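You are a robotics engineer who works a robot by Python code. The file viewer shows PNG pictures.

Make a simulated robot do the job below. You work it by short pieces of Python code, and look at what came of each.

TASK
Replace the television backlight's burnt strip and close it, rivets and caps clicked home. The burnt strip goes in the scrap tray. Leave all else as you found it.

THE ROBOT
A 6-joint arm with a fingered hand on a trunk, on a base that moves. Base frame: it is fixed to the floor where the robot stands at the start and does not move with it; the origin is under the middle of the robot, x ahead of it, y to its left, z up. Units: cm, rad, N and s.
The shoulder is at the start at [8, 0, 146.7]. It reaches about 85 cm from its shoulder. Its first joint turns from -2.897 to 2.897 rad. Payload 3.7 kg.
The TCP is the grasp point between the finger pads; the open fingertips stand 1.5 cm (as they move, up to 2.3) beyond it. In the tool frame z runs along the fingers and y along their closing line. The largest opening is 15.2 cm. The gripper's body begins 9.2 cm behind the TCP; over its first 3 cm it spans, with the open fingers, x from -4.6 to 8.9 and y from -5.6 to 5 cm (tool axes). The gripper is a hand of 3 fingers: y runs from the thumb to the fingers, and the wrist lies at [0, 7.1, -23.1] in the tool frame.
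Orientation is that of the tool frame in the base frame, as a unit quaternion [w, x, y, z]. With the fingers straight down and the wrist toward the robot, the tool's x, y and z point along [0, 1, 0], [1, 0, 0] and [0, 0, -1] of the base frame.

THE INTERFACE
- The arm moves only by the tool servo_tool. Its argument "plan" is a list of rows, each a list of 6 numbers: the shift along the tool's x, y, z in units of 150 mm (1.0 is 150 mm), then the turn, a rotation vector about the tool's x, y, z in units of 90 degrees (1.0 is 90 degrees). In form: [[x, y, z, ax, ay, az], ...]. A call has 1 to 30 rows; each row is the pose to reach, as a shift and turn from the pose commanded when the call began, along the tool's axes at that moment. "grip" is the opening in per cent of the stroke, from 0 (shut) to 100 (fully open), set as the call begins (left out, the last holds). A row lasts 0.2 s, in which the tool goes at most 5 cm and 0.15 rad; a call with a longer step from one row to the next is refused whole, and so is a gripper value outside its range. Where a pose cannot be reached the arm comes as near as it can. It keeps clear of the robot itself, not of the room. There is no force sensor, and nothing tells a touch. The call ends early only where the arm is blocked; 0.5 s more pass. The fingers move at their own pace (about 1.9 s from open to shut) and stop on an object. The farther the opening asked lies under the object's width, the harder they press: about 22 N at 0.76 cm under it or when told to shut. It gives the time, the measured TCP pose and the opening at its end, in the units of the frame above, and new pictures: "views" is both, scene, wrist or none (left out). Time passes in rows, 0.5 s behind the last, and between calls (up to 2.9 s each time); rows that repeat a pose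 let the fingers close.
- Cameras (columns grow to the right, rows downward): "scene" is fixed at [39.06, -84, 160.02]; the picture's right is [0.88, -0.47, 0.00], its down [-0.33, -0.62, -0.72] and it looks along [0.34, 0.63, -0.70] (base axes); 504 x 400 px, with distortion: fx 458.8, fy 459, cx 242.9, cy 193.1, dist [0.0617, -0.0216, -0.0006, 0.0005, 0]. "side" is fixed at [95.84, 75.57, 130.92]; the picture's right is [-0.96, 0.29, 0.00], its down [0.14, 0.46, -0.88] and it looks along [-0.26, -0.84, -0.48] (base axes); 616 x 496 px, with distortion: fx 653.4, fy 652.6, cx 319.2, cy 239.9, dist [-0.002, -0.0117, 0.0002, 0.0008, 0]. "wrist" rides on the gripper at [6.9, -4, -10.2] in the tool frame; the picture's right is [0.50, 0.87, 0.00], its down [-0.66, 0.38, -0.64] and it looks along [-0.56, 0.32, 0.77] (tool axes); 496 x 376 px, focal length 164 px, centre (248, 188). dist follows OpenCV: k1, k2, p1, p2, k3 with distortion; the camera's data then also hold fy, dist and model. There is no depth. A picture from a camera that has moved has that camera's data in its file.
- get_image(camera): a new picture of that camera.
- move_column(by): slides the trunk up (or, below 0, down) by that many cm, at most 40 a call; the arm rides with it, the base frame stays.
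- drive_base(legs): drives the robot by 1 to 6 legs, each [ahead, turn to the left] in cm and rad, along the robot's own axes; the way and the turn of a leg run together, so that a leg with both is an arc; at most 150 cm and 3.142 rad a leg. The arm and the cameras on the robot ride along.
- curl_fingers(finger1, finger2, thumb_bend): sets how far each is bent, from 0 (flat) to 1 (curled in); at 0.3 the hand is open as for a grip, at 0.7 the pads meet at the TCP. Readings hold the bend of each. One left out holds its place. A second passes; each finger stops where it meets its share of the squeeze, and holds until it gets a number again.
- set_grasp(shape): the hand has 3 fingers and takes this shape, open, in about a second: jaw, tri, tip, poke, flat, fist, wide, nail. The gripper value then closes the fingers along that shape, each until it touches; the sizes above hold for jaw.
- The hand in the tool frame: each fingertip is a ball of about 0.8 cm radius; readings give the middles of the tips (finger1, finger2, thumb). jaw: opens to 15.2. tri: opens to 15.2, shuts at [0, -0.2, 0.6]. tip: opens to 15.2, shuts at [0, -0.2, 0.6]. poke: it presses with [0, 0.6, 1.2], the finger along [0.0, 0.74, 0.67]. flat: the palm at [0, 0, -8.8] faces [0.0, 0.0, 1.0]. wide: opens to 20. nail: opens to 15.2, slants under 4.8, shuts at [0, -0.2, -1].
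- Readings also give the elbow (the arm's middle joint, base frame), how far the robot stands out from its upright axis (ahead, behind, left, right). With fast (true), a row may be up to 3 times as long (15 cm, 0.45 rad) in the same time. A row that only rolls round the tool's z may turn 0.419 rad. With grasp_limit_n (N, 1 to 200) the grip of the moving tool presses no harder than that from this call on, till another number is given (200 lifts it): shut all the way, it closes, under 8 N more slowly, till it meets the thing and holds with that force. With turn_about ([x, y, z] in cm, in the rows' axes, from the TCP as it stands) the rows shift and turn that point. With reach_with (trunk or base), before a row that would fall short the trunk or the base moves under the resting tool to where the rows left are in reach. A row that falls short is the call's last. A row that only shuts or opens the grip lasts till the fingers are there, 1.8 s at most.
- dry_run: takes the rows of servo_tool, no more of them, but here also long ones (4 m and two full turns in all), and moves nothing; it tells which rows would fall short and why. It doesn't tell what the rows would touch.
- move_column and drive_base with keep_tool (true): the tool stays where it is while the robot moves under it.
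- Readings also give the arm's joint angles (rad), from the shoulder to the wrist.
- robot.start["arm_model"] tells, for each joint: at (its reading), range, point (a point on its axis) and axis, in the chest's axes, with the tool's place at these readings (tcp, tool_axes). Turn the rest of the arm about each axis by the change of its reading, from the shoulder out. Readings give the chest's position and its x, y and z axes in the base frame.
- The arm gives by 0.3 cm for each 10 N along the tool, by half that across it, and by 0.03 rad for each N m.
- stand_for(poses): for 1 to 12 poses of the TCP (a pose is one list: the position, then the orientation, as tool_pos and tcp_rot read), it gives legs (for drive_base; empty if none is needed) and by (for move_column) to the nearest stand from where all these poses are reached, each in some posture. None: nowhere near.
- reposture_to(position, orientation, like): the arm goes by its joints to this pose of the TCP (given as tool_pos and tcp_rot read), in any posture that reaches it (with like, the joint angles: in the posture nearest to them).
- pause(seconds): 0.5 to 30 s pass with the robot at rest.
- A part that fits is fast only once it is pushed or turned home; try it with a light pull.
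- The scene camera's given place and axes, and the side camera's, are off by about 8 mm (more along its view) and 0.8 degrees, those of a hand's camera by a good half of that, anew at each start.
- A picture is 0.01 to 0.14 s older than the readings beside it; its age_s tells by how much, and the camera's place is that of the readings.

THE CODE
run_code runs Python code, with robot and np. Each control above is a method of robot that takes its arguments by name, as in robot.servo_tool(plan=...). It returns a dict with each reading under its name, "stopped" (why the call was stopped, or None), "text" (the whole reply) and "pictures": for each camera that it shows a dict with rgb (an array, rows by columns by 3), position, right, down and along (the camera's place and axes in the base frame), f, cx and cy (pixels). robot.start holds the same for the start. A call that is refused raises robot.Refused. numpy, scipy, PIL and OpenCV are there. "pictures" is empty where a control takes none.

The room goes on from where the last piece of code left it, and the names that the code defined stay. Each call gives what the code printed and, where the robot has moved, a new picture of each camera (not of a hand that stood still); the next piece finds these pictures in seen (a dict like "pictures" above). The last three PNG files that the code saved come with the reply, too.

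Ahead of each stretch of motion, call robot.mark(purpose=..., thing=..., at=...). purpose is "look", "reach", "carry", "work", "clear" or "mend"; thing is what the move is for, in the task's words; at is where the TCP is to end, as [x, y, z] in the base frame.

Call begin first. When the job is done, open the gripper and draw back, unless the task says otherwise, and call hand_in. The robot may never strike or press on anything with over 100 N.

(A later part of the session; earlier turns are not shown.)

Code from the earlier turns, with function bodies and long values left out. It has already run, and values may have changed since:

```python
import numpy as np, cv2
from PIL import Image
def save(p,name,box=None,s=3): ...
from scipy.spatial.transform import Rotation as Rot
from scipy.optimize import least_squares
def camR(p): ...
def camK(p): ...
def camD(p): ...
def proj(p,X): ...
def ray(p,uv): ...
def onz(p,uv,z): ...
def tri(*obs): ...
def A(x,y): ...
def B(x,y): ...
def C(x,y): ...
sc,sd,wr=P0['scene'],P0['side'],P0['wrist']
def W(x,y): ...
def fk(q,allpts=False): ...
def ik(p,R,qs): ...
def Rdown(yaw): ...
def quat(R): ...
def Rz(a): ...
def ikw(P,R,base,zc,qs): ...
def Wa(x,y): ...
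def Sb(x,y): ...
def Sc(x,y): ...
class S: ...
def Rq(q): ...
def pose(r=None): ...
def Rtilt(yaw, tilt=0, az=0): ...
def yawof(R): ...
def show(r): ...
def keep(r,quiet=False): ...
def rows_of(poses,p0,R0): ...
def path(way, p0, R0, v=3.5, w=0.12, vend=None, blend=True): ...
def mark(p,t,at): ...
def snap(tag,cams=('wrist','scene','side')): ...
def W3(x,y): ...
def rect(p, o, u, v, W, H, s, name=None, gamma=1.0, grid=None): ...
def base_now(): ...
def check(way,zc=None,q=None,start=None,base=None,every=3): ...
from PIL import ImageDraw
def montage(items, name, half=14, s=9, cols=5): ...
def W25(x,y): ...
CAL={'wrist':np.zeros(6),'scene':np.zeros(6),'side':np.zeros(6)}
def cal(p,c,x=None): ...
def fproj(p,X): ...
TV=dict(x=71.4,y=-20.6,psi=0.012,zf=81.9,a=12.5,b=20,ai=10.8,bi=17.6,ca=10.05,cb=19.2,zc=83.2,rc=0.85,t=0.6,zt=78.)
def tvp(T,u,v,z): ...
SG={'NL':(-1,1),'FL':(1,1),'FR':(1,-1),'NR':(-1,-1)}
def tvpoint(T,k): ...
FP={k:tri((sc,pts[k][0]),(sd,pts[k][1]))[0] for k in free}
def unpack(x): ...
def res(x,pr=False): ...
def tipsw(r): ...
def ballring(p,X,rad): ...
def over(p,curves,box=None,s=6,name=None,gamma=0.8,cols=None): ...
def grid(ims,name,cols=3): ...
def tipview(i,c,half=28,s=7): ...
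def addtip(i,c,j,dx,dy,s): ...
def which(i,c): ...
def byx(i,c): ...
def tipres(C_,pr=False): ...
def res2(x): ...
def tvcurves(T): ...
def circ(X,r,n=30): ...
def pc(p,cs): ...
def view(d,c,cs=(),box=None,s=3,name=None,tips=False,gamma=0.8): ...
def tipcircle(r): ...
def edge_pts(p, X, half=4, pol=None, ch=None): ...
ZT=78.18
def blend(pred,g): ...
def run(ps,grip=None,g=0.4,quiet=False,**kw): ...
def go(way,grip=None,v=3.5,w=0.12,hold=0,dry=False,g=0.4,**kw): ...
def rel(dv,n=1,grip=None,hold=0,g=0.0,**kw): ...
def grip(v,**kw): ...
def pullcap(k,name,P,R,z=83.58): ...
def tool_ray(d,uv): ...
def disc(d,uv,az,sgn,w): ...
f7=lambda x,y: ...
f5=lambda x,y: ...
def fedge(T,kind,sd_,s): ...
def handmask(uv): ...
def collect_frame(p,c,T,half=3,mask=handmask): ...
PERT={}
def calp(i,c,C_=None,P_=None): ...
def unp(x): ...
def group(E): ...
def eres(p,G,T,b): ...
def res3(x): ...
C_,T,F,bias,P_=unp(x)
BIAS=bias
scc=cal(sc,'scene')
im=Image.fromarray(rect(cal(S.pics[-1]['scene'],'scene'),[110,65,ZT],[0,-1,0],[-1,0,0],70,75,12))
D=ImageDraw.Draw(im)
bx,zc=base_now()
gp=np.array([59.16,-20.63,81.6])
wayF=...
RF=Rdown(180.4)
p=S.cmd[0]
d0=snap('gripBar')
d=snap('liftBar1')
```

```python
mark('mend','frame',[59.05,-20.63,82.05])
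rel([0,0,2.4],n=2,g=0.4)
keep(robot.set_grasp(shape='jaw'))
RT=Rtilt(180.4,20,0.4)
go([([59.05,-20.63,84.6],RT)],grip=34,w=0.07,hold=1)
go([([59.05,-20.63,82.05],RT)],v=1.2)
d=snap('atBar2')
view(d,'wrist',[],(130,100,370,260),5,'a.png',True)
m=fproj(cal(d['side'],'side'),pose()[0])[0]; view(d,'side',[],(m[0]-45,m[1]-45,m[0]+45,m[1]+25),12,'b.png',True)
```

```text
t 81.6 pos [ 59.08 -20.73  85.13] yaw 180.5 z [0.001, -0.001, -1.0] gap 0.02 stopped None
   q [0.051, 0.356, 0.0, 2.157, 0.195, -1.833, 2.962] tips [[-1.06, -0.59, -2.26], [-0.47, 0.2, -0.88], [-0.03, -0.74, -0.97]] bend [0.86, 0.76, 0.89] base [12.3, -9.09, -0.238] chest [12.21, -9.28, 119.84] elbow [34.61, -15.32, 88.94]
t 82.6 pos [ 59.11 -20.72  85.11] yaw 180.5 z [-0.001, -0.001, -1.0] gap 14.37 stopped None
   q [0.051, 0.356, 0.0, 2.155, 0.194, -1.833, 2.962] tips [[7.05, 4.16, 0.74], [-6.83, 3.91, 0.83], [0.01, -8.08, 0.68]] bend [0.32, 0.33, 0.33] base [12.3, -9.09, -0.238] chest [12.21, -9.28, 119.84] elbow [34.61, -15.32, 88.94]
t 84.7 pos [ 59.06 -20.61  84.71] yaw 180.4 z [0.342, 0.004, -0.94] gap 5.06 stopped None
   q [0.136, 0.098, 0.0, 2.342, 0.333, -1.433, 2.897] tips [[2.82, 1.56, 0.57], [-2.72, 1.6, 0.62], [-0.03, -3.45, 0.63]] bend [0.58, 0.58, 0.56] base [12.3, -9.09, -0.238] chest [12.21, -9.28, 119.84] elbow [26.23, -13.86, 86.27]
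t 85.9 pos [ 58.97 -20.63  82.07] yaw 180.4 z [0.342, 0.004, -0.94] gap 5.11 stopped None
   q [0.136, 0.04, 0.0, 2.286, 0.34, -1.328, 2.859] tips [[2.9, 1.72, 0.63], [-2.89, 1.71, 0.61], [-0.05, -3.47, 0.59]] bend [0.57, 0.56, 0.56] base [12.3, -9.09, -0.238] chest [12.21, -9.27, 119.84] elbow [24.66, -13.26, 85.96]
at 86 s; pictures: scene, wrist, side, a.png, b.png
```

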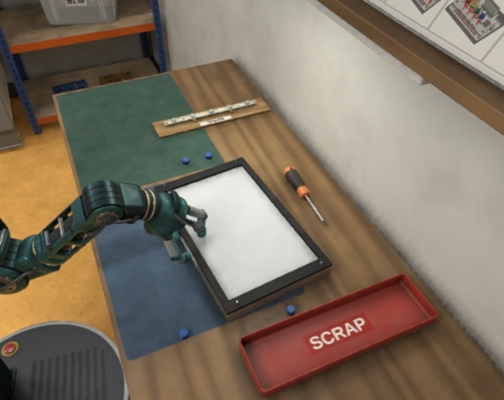

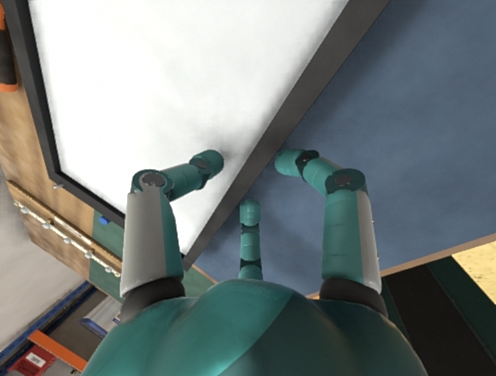

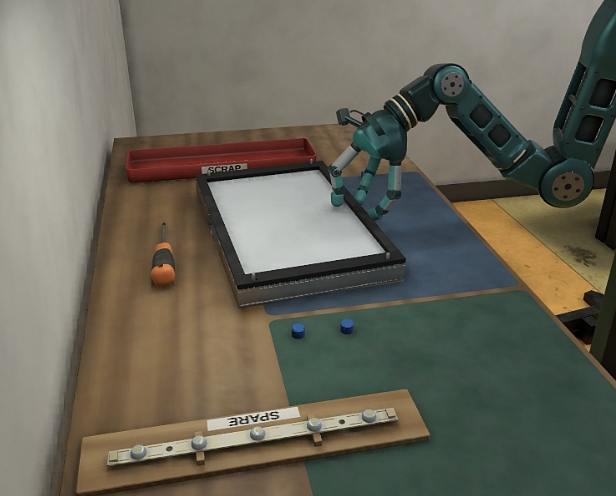

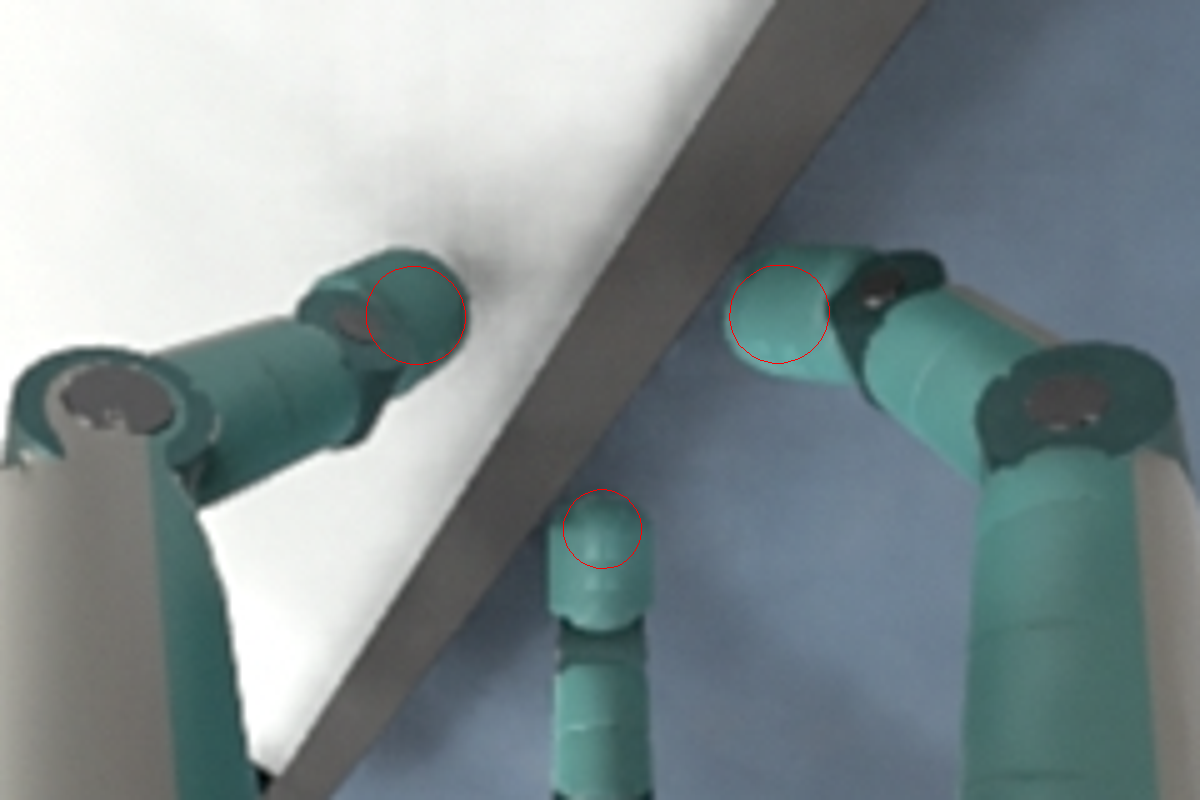

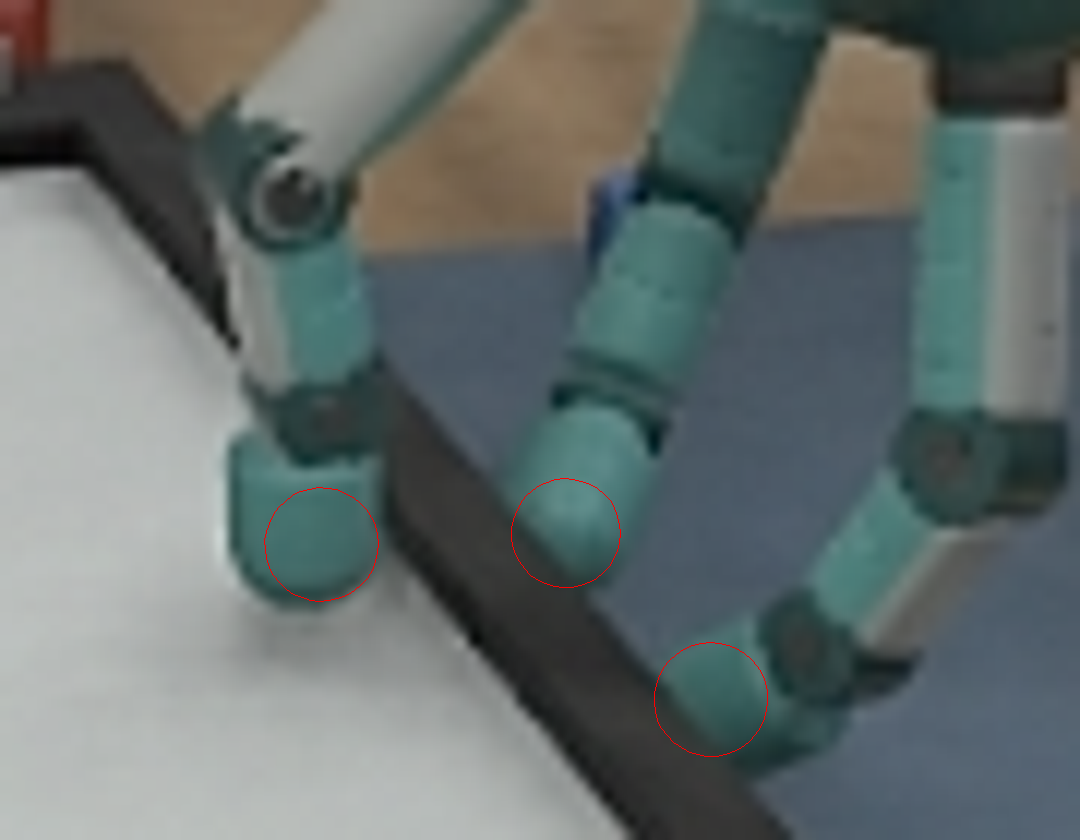

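```python
r=rel([0.05,0,-0.05],grip=0,hold=4); print(tipsw(r)); d=snap('gripBar2')
view(d,'wrist',[],(130,100,370,260),5,'a.png',True)
sbox=(m[0]-45,m[1]-45,m[0]+45,m[1]+25); view(d,'side',[],sbox,12,'b.png',True)
```

```text
t 88.2 pos [ 58.83 -20.71  81.89] yaw 180.3 z [0.334, 0.007, -0.942] gap 1.56 stopped None
   q [0.134, 0.04, 0.0, 2.283, 0.337, -1.33, 2.861] tips [[1.13, 0.59, 0.78], [-1.2, 0.71, 0.58], [0.01, -2.15, 0.62]] bend [0.67, 0.67, 0.63] base [12.29, -9.09, -0.238] chest [12.16, -9.19, 119.87] elbow [24.66, -13.26, 85.96]
[[ 58.54 -21.84  80.95]
 [ 58.35 -19.51  81.11]
 [ 61.06 -20.71  82.02]]
at 88 s; pictures: scene, wrist, side, a.png, b.png
```

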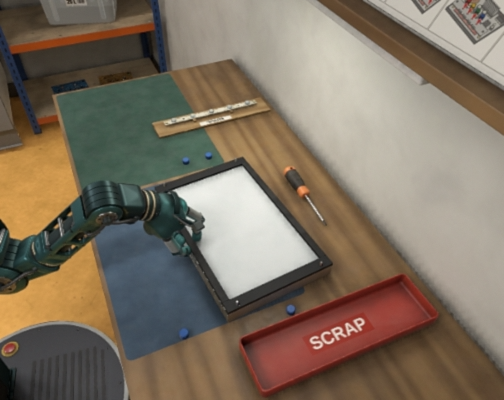

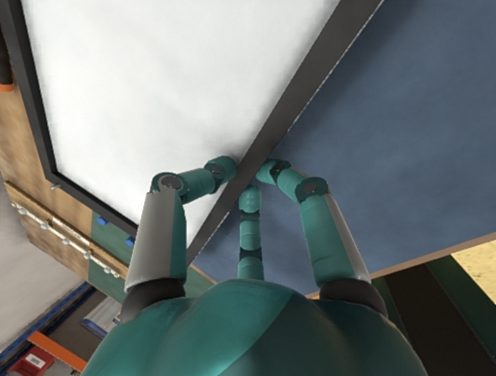

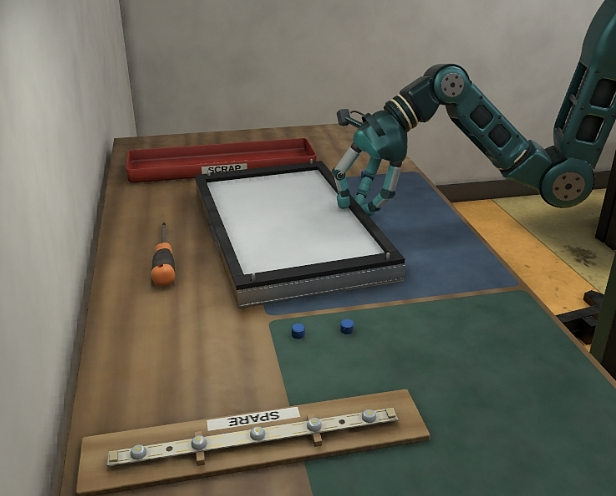

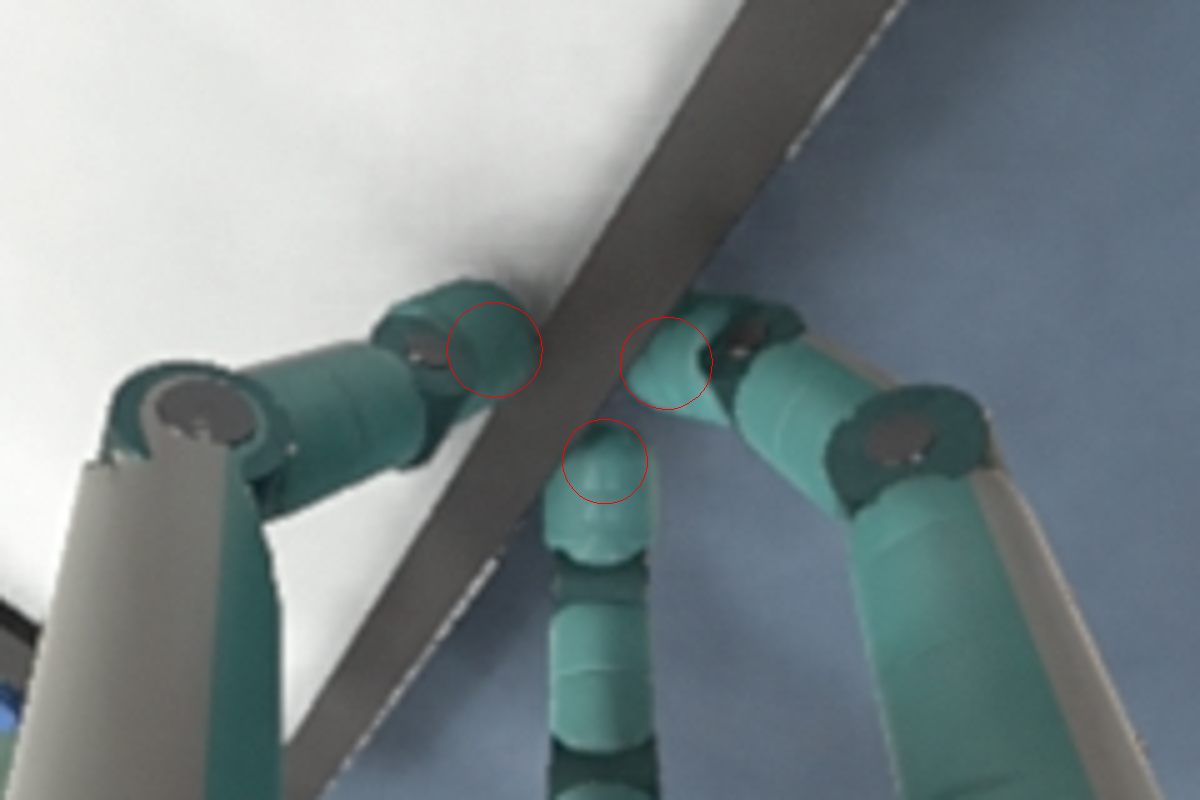

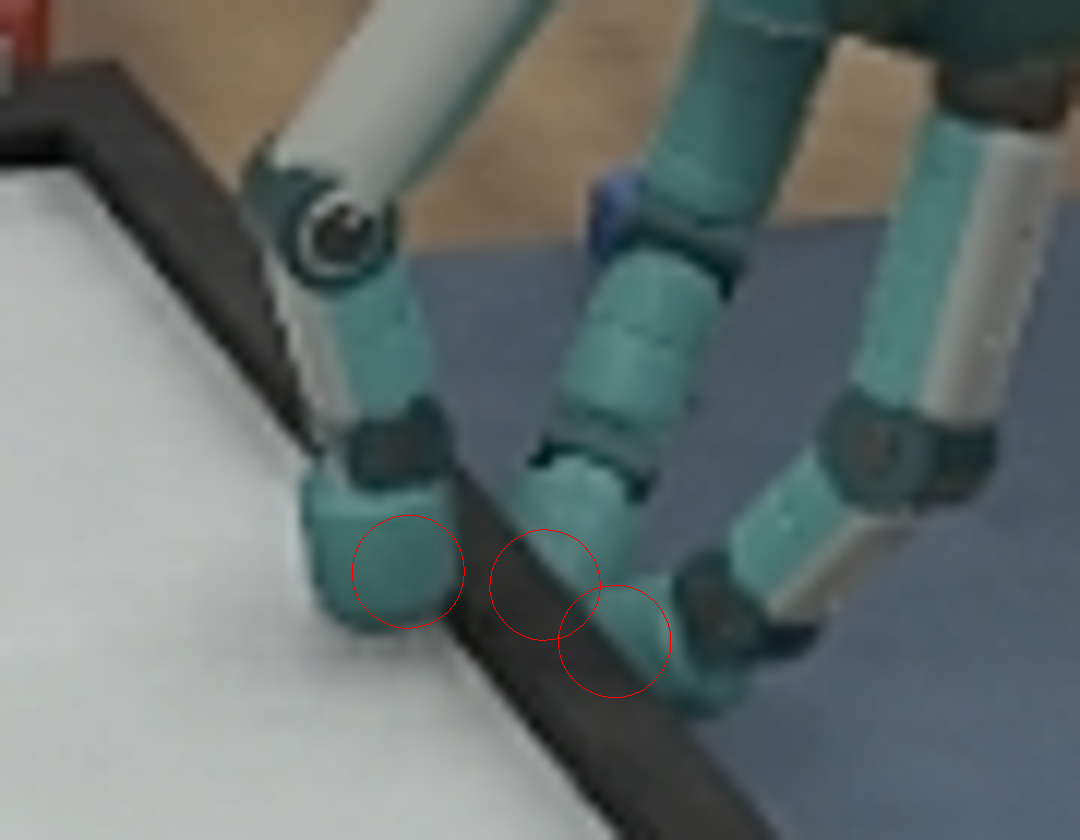

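```python
mark('carry','frame',[59,-20.6,86])
r=rel([0.0,0,1.0],n=4); print(tipsw(r)); d=snap('liftBar2')
view(d,'wrist',[],(130,100,370,260),4,'a.png')
view(d,'side',[],(180,130,430,320),5,'b.png')
view(d,'scene',[],(140,140,350,330),5,'c.png')
```

```text
t 89.5 pos [ 59.15 -20.53  82.94] yaw 180.5 z [0.336, 0.006, -0.942] gap 1.5 stopped None
   q [0.133, 0.066, 0.0, 2.302, 0.335, -1.374, 2.875] tips [[0.46, 0.26, 0.41], [-0.61, 0.28, 0.3], [0.03, -1.82, 0.52]] bend [0.72, 0.72, 0.64] base [12.3, -9.09, -0.238] chest [12.25, -9.14, 119.82] elbow [25.33, -13.14, 86.04]
[[ 59.05 -20.99  82.47]
 [ 58.98 -19.92  82.56]
 [ 61.04 -20.54  83.06]]
at 90 s; pictures: scene, wrist, side, a.png, b.png, c.png
```

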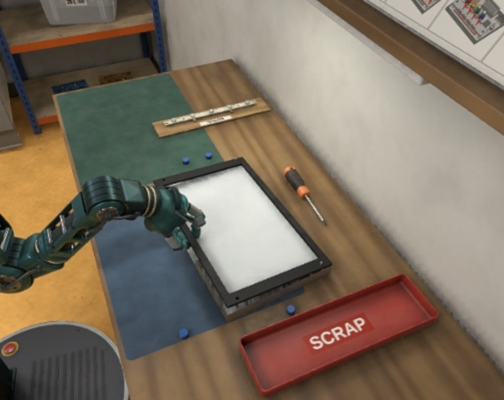

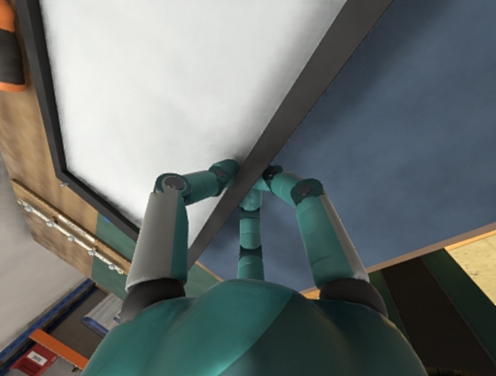

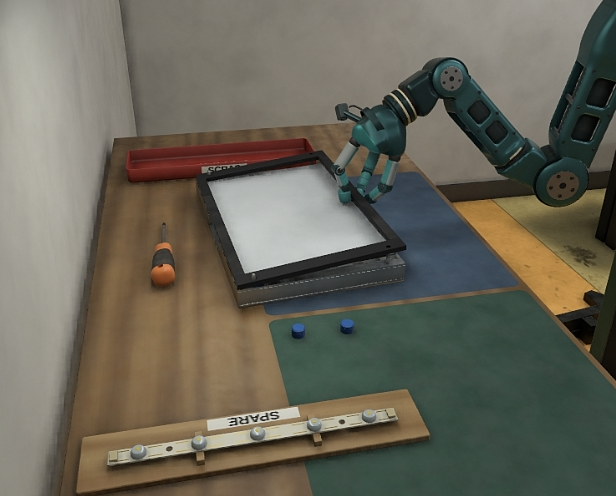

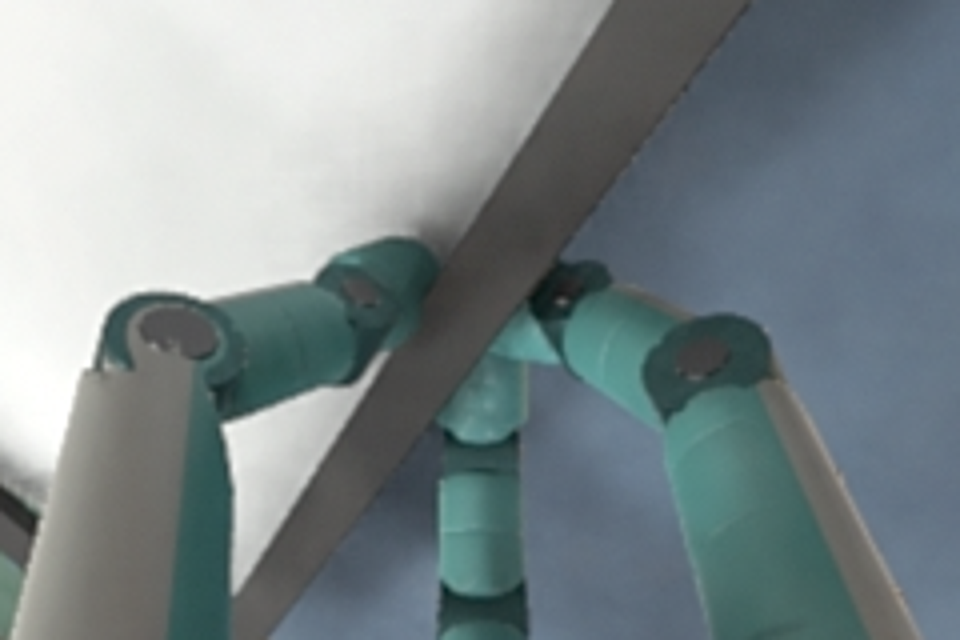

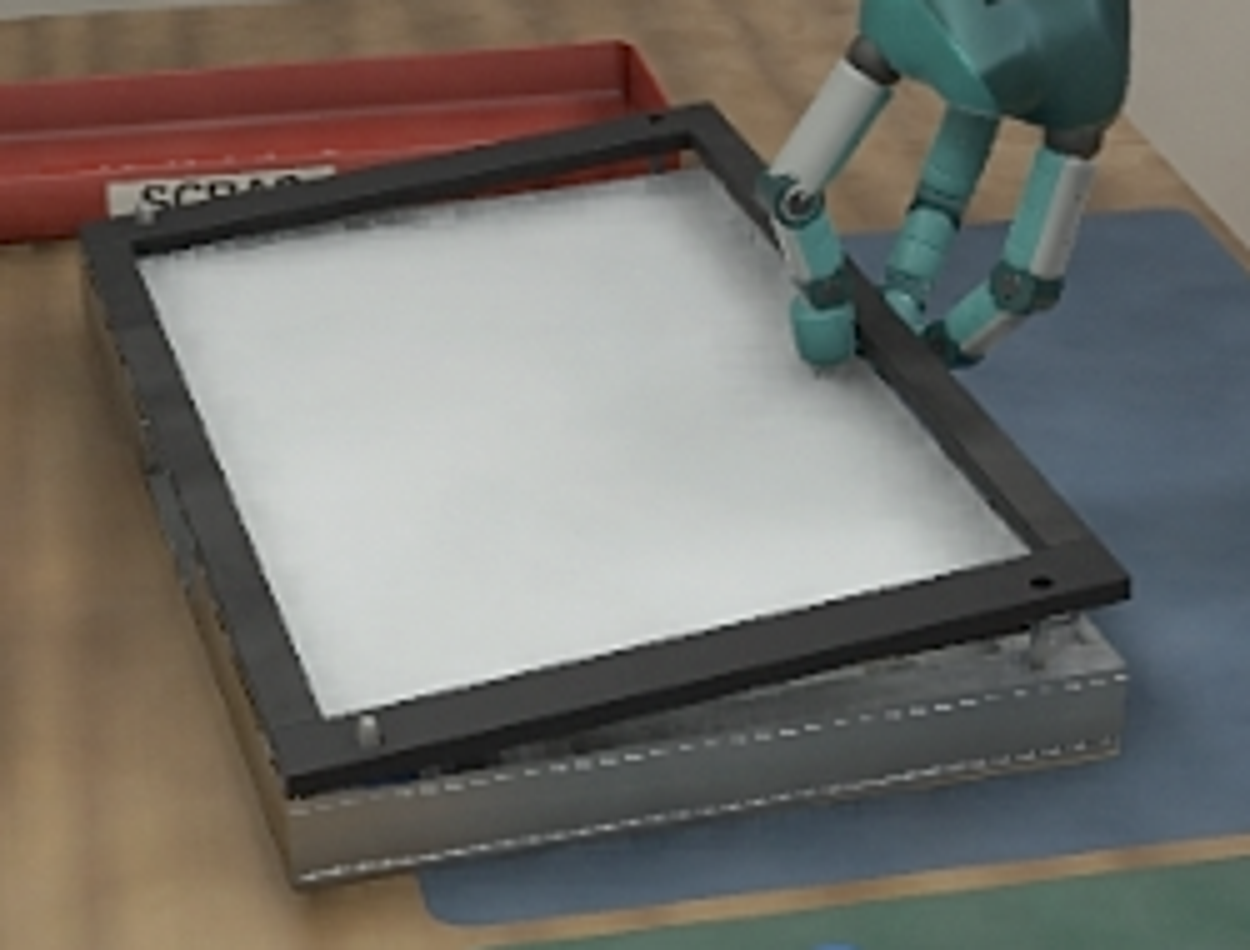

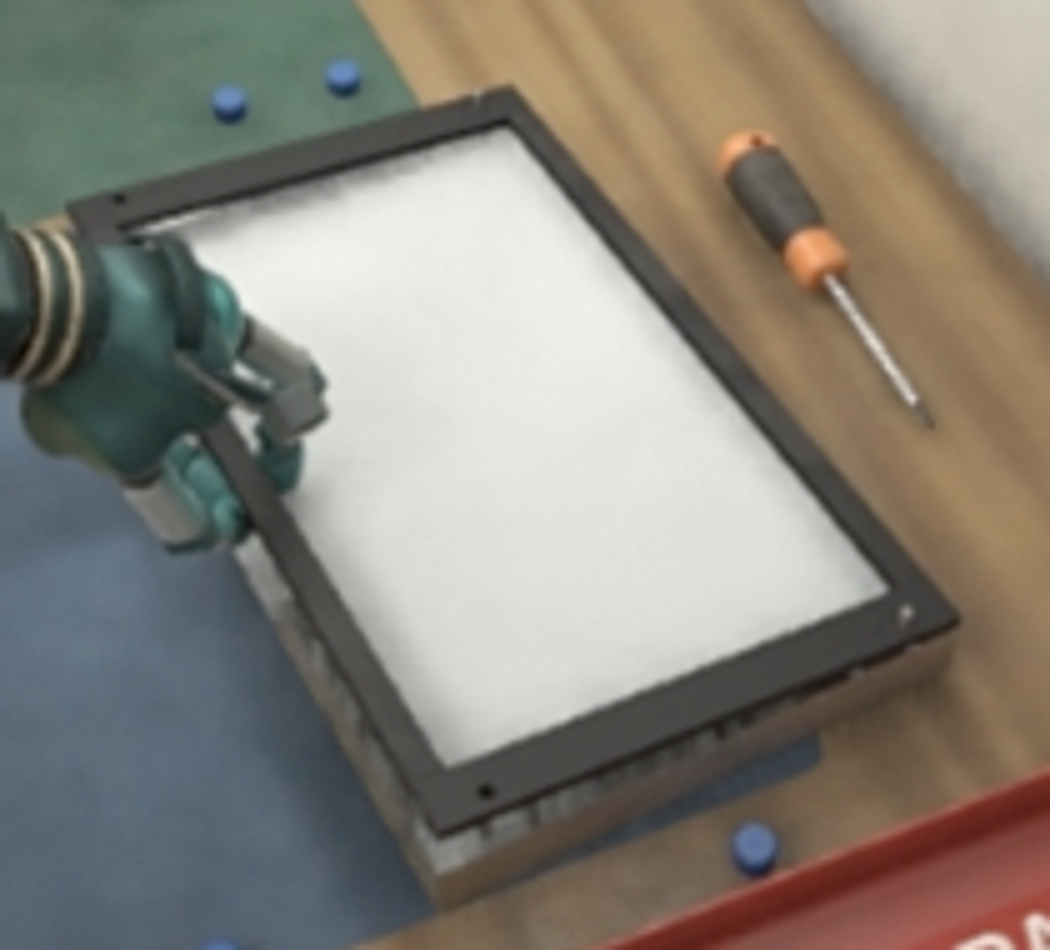

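```python
mark('mend','frame',[59.15,-20.63,82.15])
rel([-0.05,0,-0.95],n=3)
grip(23); d=snap('reseat')
view(d,'side',[],(180,130,430,320),4,'a.png')
print(S.cmd[0])
def fitframe(d,cams=('wrist','side','scene'),T0=None,keys=('x','y','psi'),half=4):
    T=dict(T0 or TV); ps={c:cal(d[c],c) for c in cams}
    for h in (half,2.5):
        G={c:group(collect_frame(ps[c],c,T,h)) for c in cams}
        def f(x):
            U=dict(T);U.update(zip(keys,x));return np.concatenate([eres(ps[c],G[c],U,BIAS[c]) for c in cams])
        s=least_squares(f,[T[k] for k in keys],loss='cauchy',x_scale='jac');T.update(zip(keys,s.x))
    return T,len(s.fun),s.cost
for cams in (('wrist',),('side','scene')):
    T,n,c=fitframe(d,cams); print(cams,[round(float(T[k]),4) for k in('x','y','psi')],n,c)
```

```text
t 90.4 pos [ 59.15 -20.57  82.13] yaw 180.5 z [0.336, 0.006, -0.942] gap 1.5 stopped None
   q [0.134, 0.047, 0.0, 2.281, 0.34, -1.333, 2.861] tips [[0.46, 0.26, 0.41], [-0.61, 0.28, 0.3], [-0.03, -1.76, 0.46]] bend [0.72, 0.72, 0.64] base [12.29, -9.09, -0.238] chest [12.22, -9.14, 119.82] elbow [24.92, -12.95, 85.91]
t 91.4 pos [ 59.18 -20.58  82.14] yaw 180.2 z [0.34, 0.004, -0.94] gap 3.65 stopped None
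   q [0.134, 0.044, 0.0, 2.283, 0.34, -1.326, 2.861] tips [[2.4, 1.39, 0.53], [-2.27, 1.27, 0.66], [0.05, -2.58, 0.66]] bend [0.6, 0.6, 0.61] base [12.3, -9.09, -0.238] chest [12.22, -9.13, 119.82] elbow [24.72, -12.84, 85.97]
[ 59.02 -20.63  82.06]
('wrist',) [71.5916, -20.4673, 0.0013] 149 7.376709751462355
('side', 'scene') [71.5029, -20.581, 0.0076] 742 26.330040192349855
at 91 s; pictures: scene, wrist, side, a.png
```

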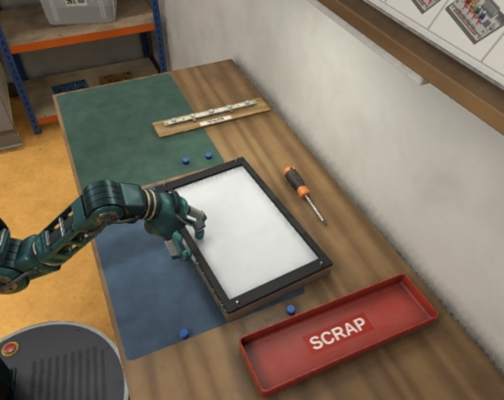

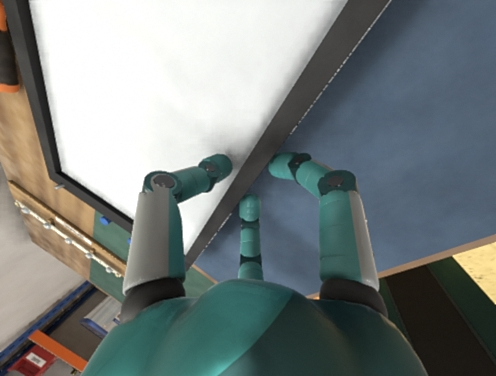

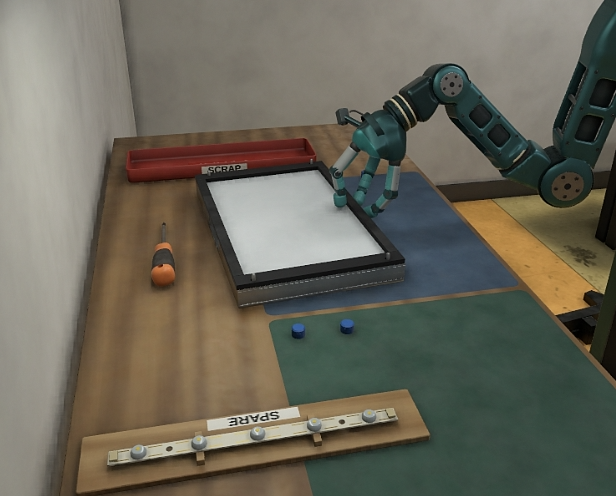

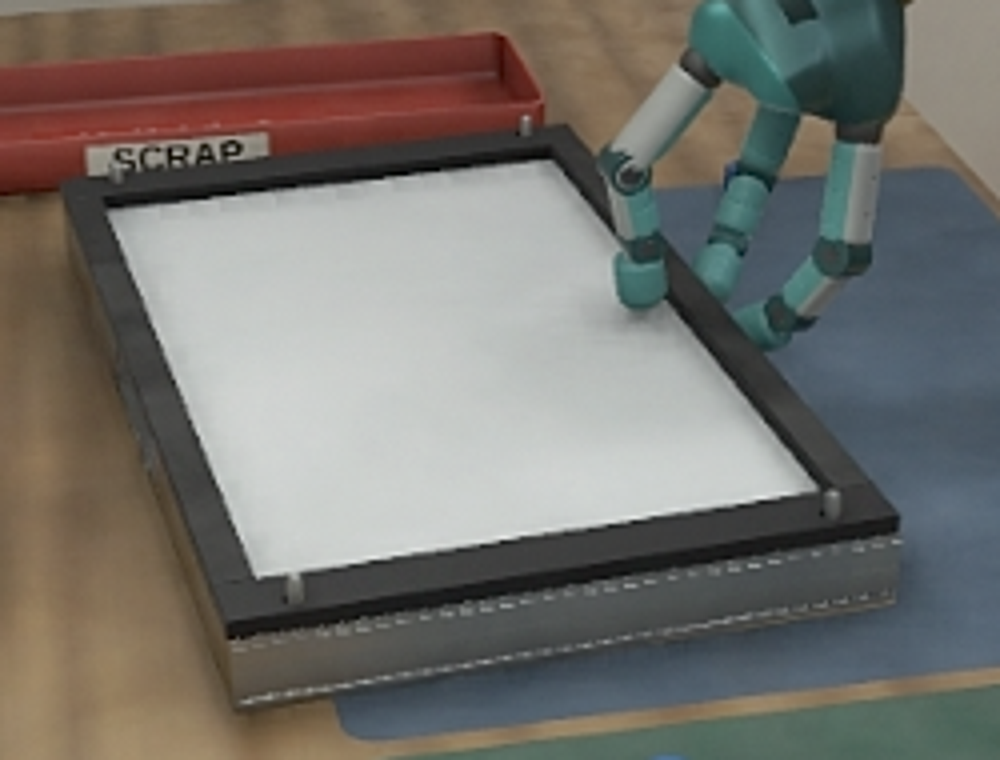

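```python
mark('reach','frame',[59.4,-20.6,82.1])
RT=Rtilt(180.4,15,0.4)
S.cmd=(S.cmd[0]+[0.08,0.02,0.04],S.cmd[1])
go([([59.42,-20.6,82.1],RT)],w=0.05,g=0)
r=keep(robot.curl_fingers(thumb_bend=0.78)); print(tipsw(r)); d=snap('gripBar3')
for cams in (('wrist',),('side','scene')):
    T,n,c=fitframe(d,cams); print(cams,[round(float(T[k]),4) for k in('x','y','psi')],n,c)
view(d,'wrist',[],(130,100,370,260),5,'a.png',True); view(d,'side',[],sbox,12,'b.png',True)
```

```text
t 92.5 pos [ 59.21 -20.59  82.1 ] yaw 180.5 z [0.261, 0.007, -0.965] gap 3.47 stopped None
   q [0.11, 0.112, 0.0, 2.253, 0.295, -1.44, 2.894] tips [[2.32, 1.31, 0.6], [-2.18, 1.3, 0.54], [0.02, -2.52, 0.59]] bend [0.6, 0.61, 0.61] base [12.3, -9.09, -0.238] chest [12.22, -9.14, 119.82] elbow [26.72, -13.59, 86.32]
t 93.7 pos [ 59.33 -20.63  82.31] yaw 180.5 z [0.265, 0.006, -0.964] gap 2.19 stopped None
   q [0.112, 0.113, 0.0, 2.255, 0.298, -1.438, 2.892] tips [[2.38, 1.34, 0.59], [-2.37, 1.43, 0.61], [-0.04, -1.44, 0.66]] bend [0.6, 0.6, 0.68] base [12.3, -9.09, -0.238] chest [12.21, -9.1, 119.82] elbow [26.83, -13.69, 86.5]
[[ 58.22 -23.02  81.38]
 [ 58.09 -18.27  81.35]
 [ 60.89 -20.57  82.06]]
('wrist',) [71.1872, -20.753, 0.0122] 140 13.869141426654382
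('side', 'scene') [71.3169, -20.5992, 0.0077] 734 35.20175667272784
at 94 s; pictures: scene, wrist, side, a.png, b.png
```

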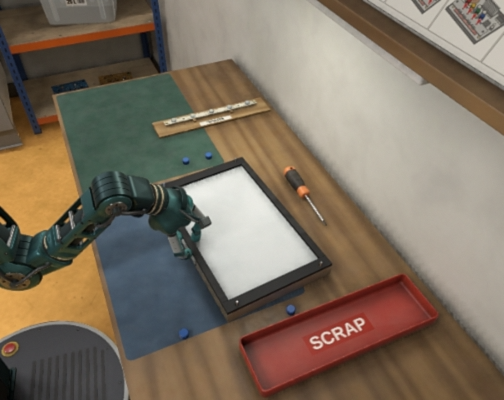

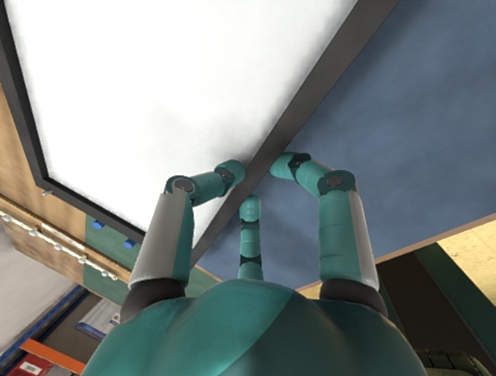

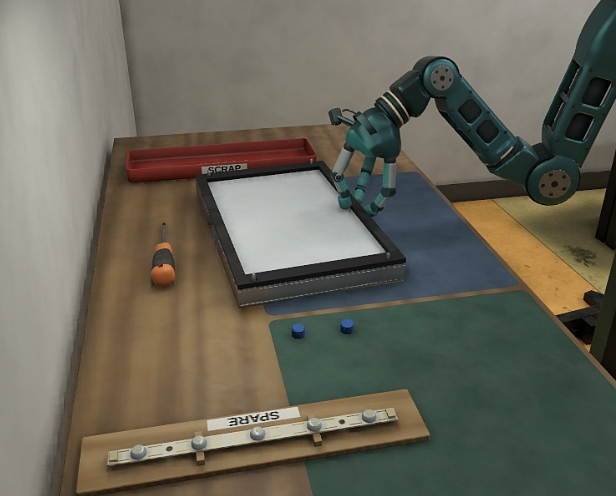

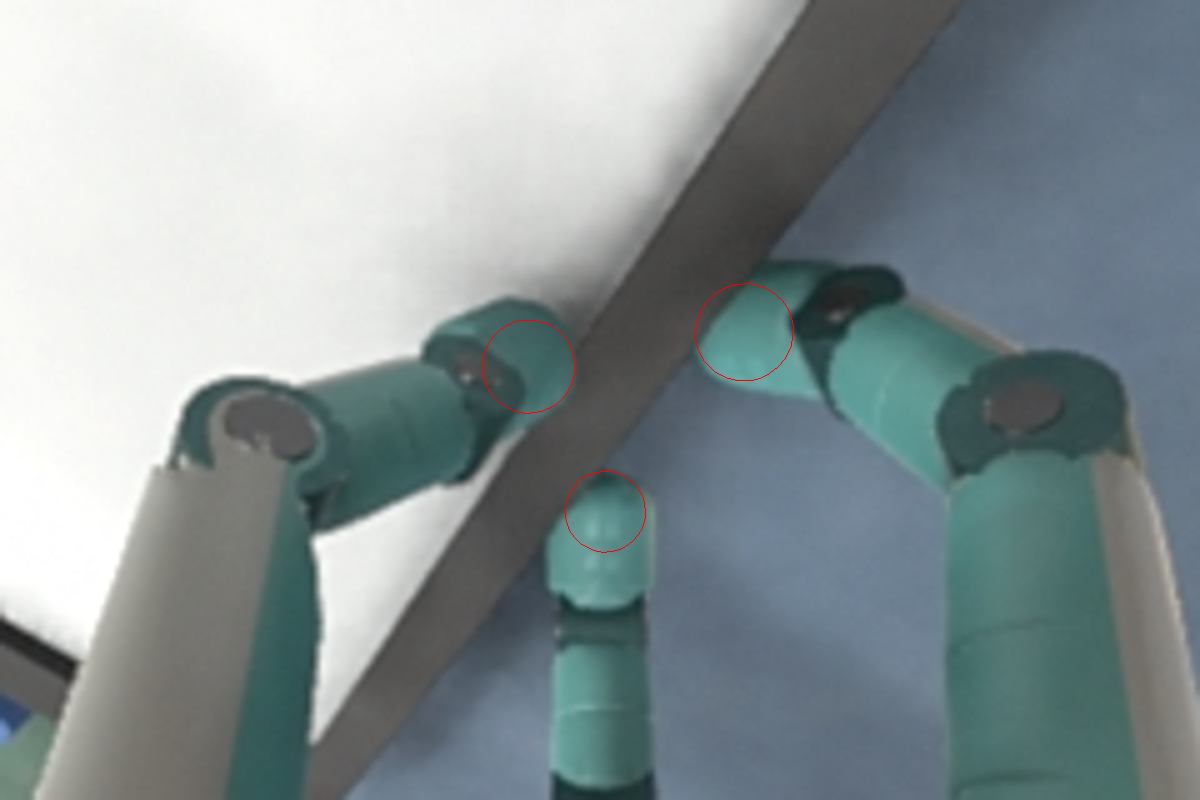

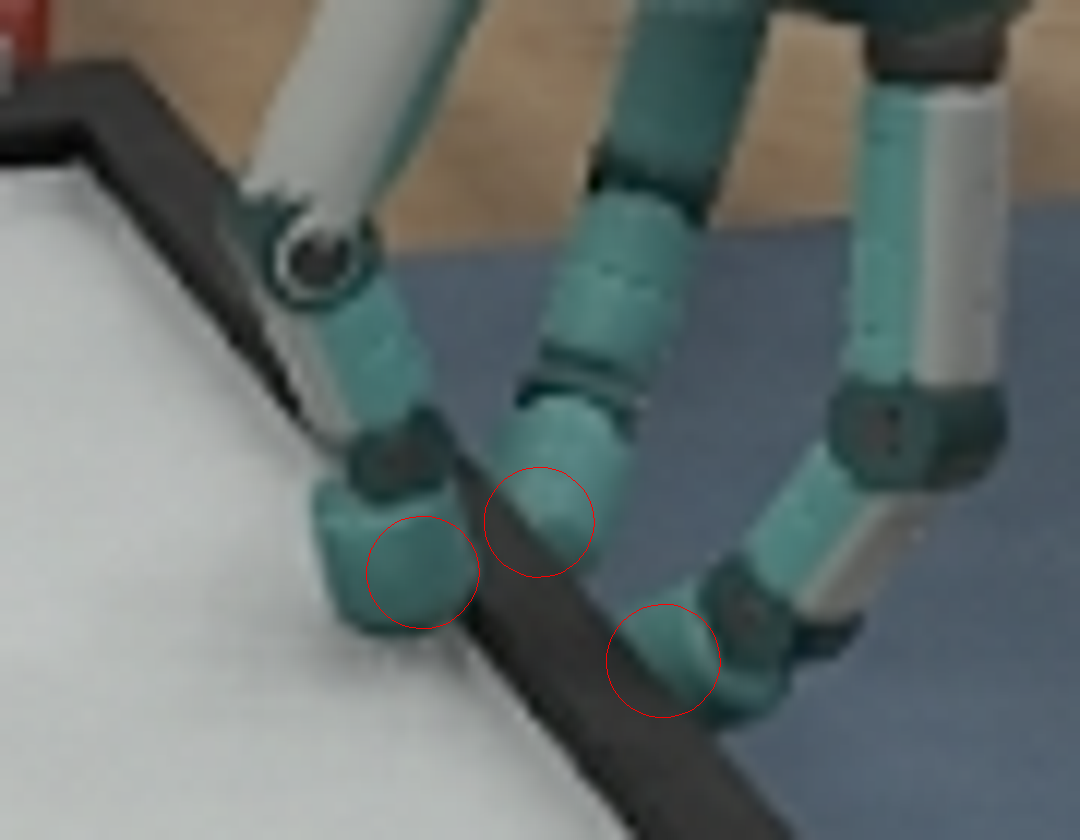

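```python
# full pose of the frame from its edges
def fr6(T,X,x):
    c=np.array([T['x'],T['y'],T['zf']]); return (X-c)@Rot.from_rotvec(x[3:]).as_matrix().T+c+x[:3]
def fcorners(x,T=None):
    T=T or TV; return {k:fr6(T,tvp(T,s[0]*T['ca'],s[1]*T['cb'],T['zf']),x) for k,s in SG.items()}
def movedcam(p,T,x):
    # camera as seen from the frame moved by x
    c=np.array([T['x'],T['y'],T['zf']]); R=Rot.from_rotvec(x[3:]).as_matrix(); q=dict(p); q['position']=R.T@(p['position']-c-x[:3])+c
    for k in('right','down','along'): q[k]=R.T@p[k]
    return q
def fit6(d,x0,cams=('side','scene'),halves=(5,3,2.5),pr=True,skip=()):
    x=np.array(x0,float); ps={c:cal(d[c],c) for c in cams}; T=TV
    for h in halves:
        G={c:{k:v for k,v in group(collect_frame(movedcam(ps[c],T,x),c,T,h)).items() if k[0]!='ob' and (k[0],k[1]) not in skip} for c in cams}
        s=least_squares(lambda x:np.concatenate([eres(movedcam(ps[c],T,x),G[c],T,BIAS[c]) for c in cams]),x,loss='cauchy',x_scale='jac');x=s.x
    if pr: print(cams,'shift',x[:3],'rot deg',np.degrees(x[3:]),len(s.fun),round(s.cost,1),{k:v-tvp(T,SG[k][0]*T['ca'],SG[k][1]*T['cb'],T['zf']) for k,v in fcorners(x).items()})
    return x
def frcurves(x): return [fr6(TV,c,x) for c in tvcurves(TV)[:8]]
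mark('carry','frame',[59.5,-20.6,86])
p0,R0=S.cmd
ps=[(p0+[0.12+0.07*(-1)**k*(k<6),0,0.2*k],R0) for k in range(1,7)]
r=run(ps,g=0); print(tipsw(r)); d=snap('liftBar3')
x6=fit6(d,[0,0,0.6,0,0.025,0])
view(d,'side',frcurves(x6),(180,130,430,320),5,'b.png'); view(d,'wrist',[],(130,100,370,260),4,'a.png')
```

```text
t 95.3 pos [ 59.45 -20.66  83.09] yaw 180.5 z [0.257, 0.003, -0.966] gap 2.19 stopped None
   q [0.108, 0.143, 0.0, 2.267, 0.291, -1.487, 2.908] tips [[2.38, 1.34, 0.59], [-2.34, 1.4, 0.64], [-0.01, -1.47, 0.73]] bend [0.6, 0.6, 0.68] base [12.3, -9.09, -0.238] chest [12.23, -9.13, 119.82] elbow [28.07, -13.97, 86.66]
[[ 58.33 -23.05  82.18]
 [ 58.24 -18.33  82.11]
 [ 61.06 -20.64  82.76]]
('side', 'scene') shift [ 0.02 -0.08  0.51] rot deg [0.01 2.35 0.14] 696 31.2 {'NL': array([-0.02, -0.1 ,  0.93]), 'FL': array([-0.04, -0.06,  0.11]), 'FR': array([ 0.05, -0.05,  0.09]), 'NR': array([ 0.07, -0.1 ,  0.91])}
at 95 s; pictures: scene, wrist, side, b.png, a.png
```

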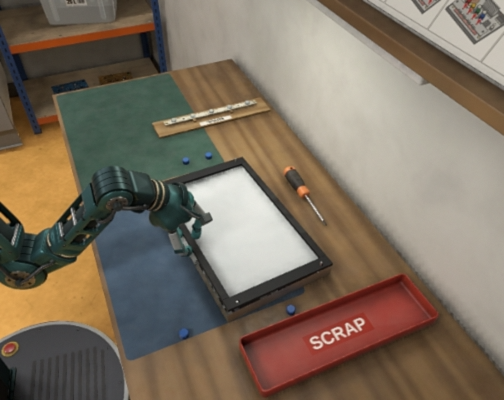

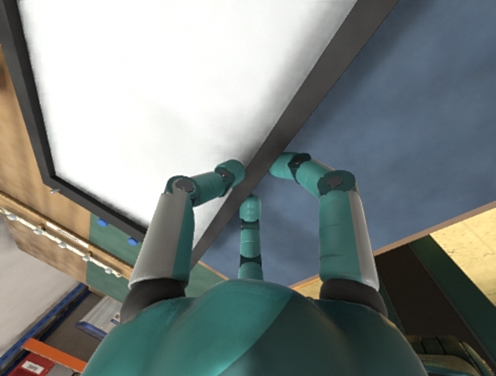

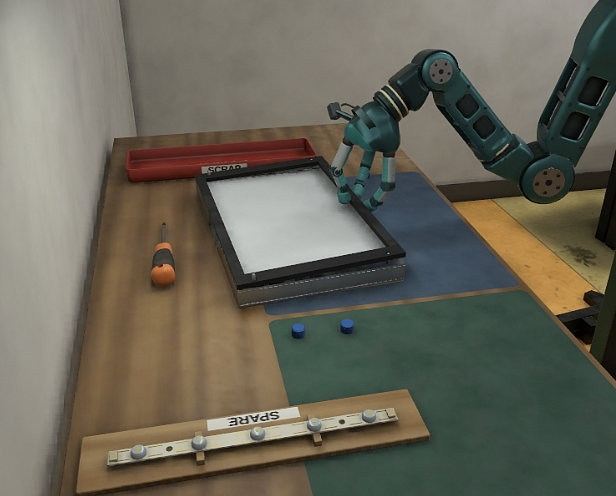

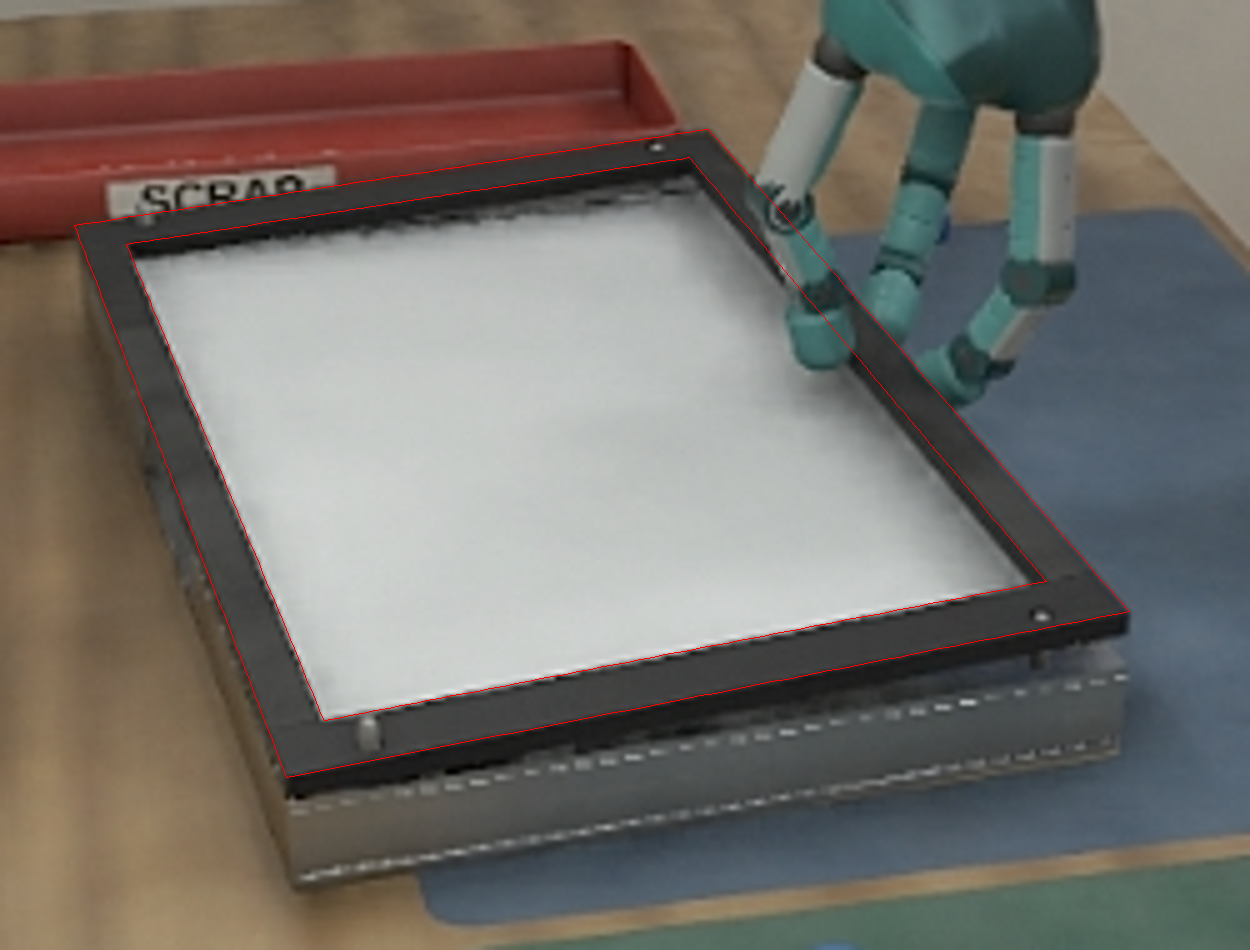

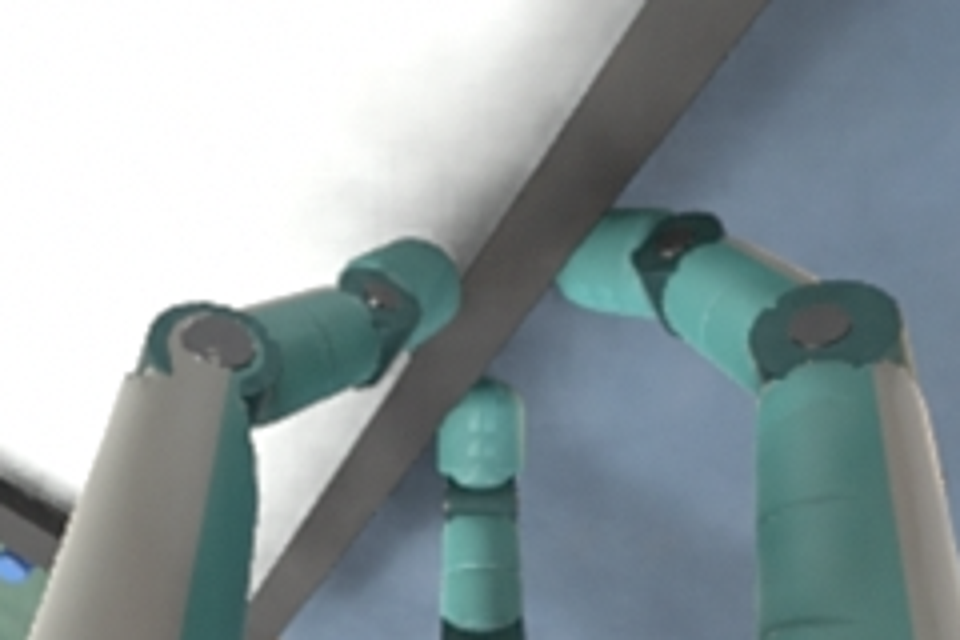

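```python
def about(pz,c,rv,dv=(0,0,0)):
    R=Rot.from_rotvec(rv).as_matrix(); return (np.array(c)+R@(pz[0]-c)+dv,R@pz[1])
AXF=np.array([np.sin(0.007),-np.cos(0.007),0])   # turning about this lifts the far side
cbar=np.array([59.8,-20.63,82.6]); c0=S.cmd
ps=[about(c0,cbar,AXF*np.radians(1.0*k),[0.05*(-1)**k*(k<6),0.06,0]) for k in range(1,7)]
r=run(ps,g=0); print(tipsw(r)); d=snap('pitch1')
x6=fit6(d,[0,0,0.8,0,0.02,0],halves=(7,4,2.5))
view(d,'side',frcurves(x6),(180,130,430,320),5,'b.png'); view(d,'wrist',[],(130,100,370,260),4,'a.png')
```

```text
t 96.9 pos [ 59.33 -20.66  83.24] yaw 180.3 z [0.358, 0.005, -0.934] gap 2.22 stopped None
   q [0.133, 0.061, 0.0, 2.302, 0.339, -1.346, 2.873] tips [[2.38, 1.34, 0.59], [-2.34, 1.4, 0.64], [0.06, -1.44, 0.69]] bend [0.6, 0.6, 0.68] base [12.3, -9.09, -0.238] chest [12.14, -9.29, 119.84] elbow [25.26, -13.01, 85.95]
[[ 58.3  -23.04  82.2 ]
 [ 58.24 -18.32  82.15]
 [ 60.92 -20.71  83.11]]
('side', 'scene') shift [ 0.06 -0.05  0.43] rot deg [0.01 1.96 0.06] 700 27.4 {'NL': array([ 0.05, -0.06,  0.78]), 'FL': array([ 0.04, -0.04,  0.1 ]), 'FR': array([ 0.08, -0.04,  0.08]), 'NR': array([ 0.09, -0.06,  0.76])}
at 97 s; pictures: scene, wrist, side, b.png, a.png
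```

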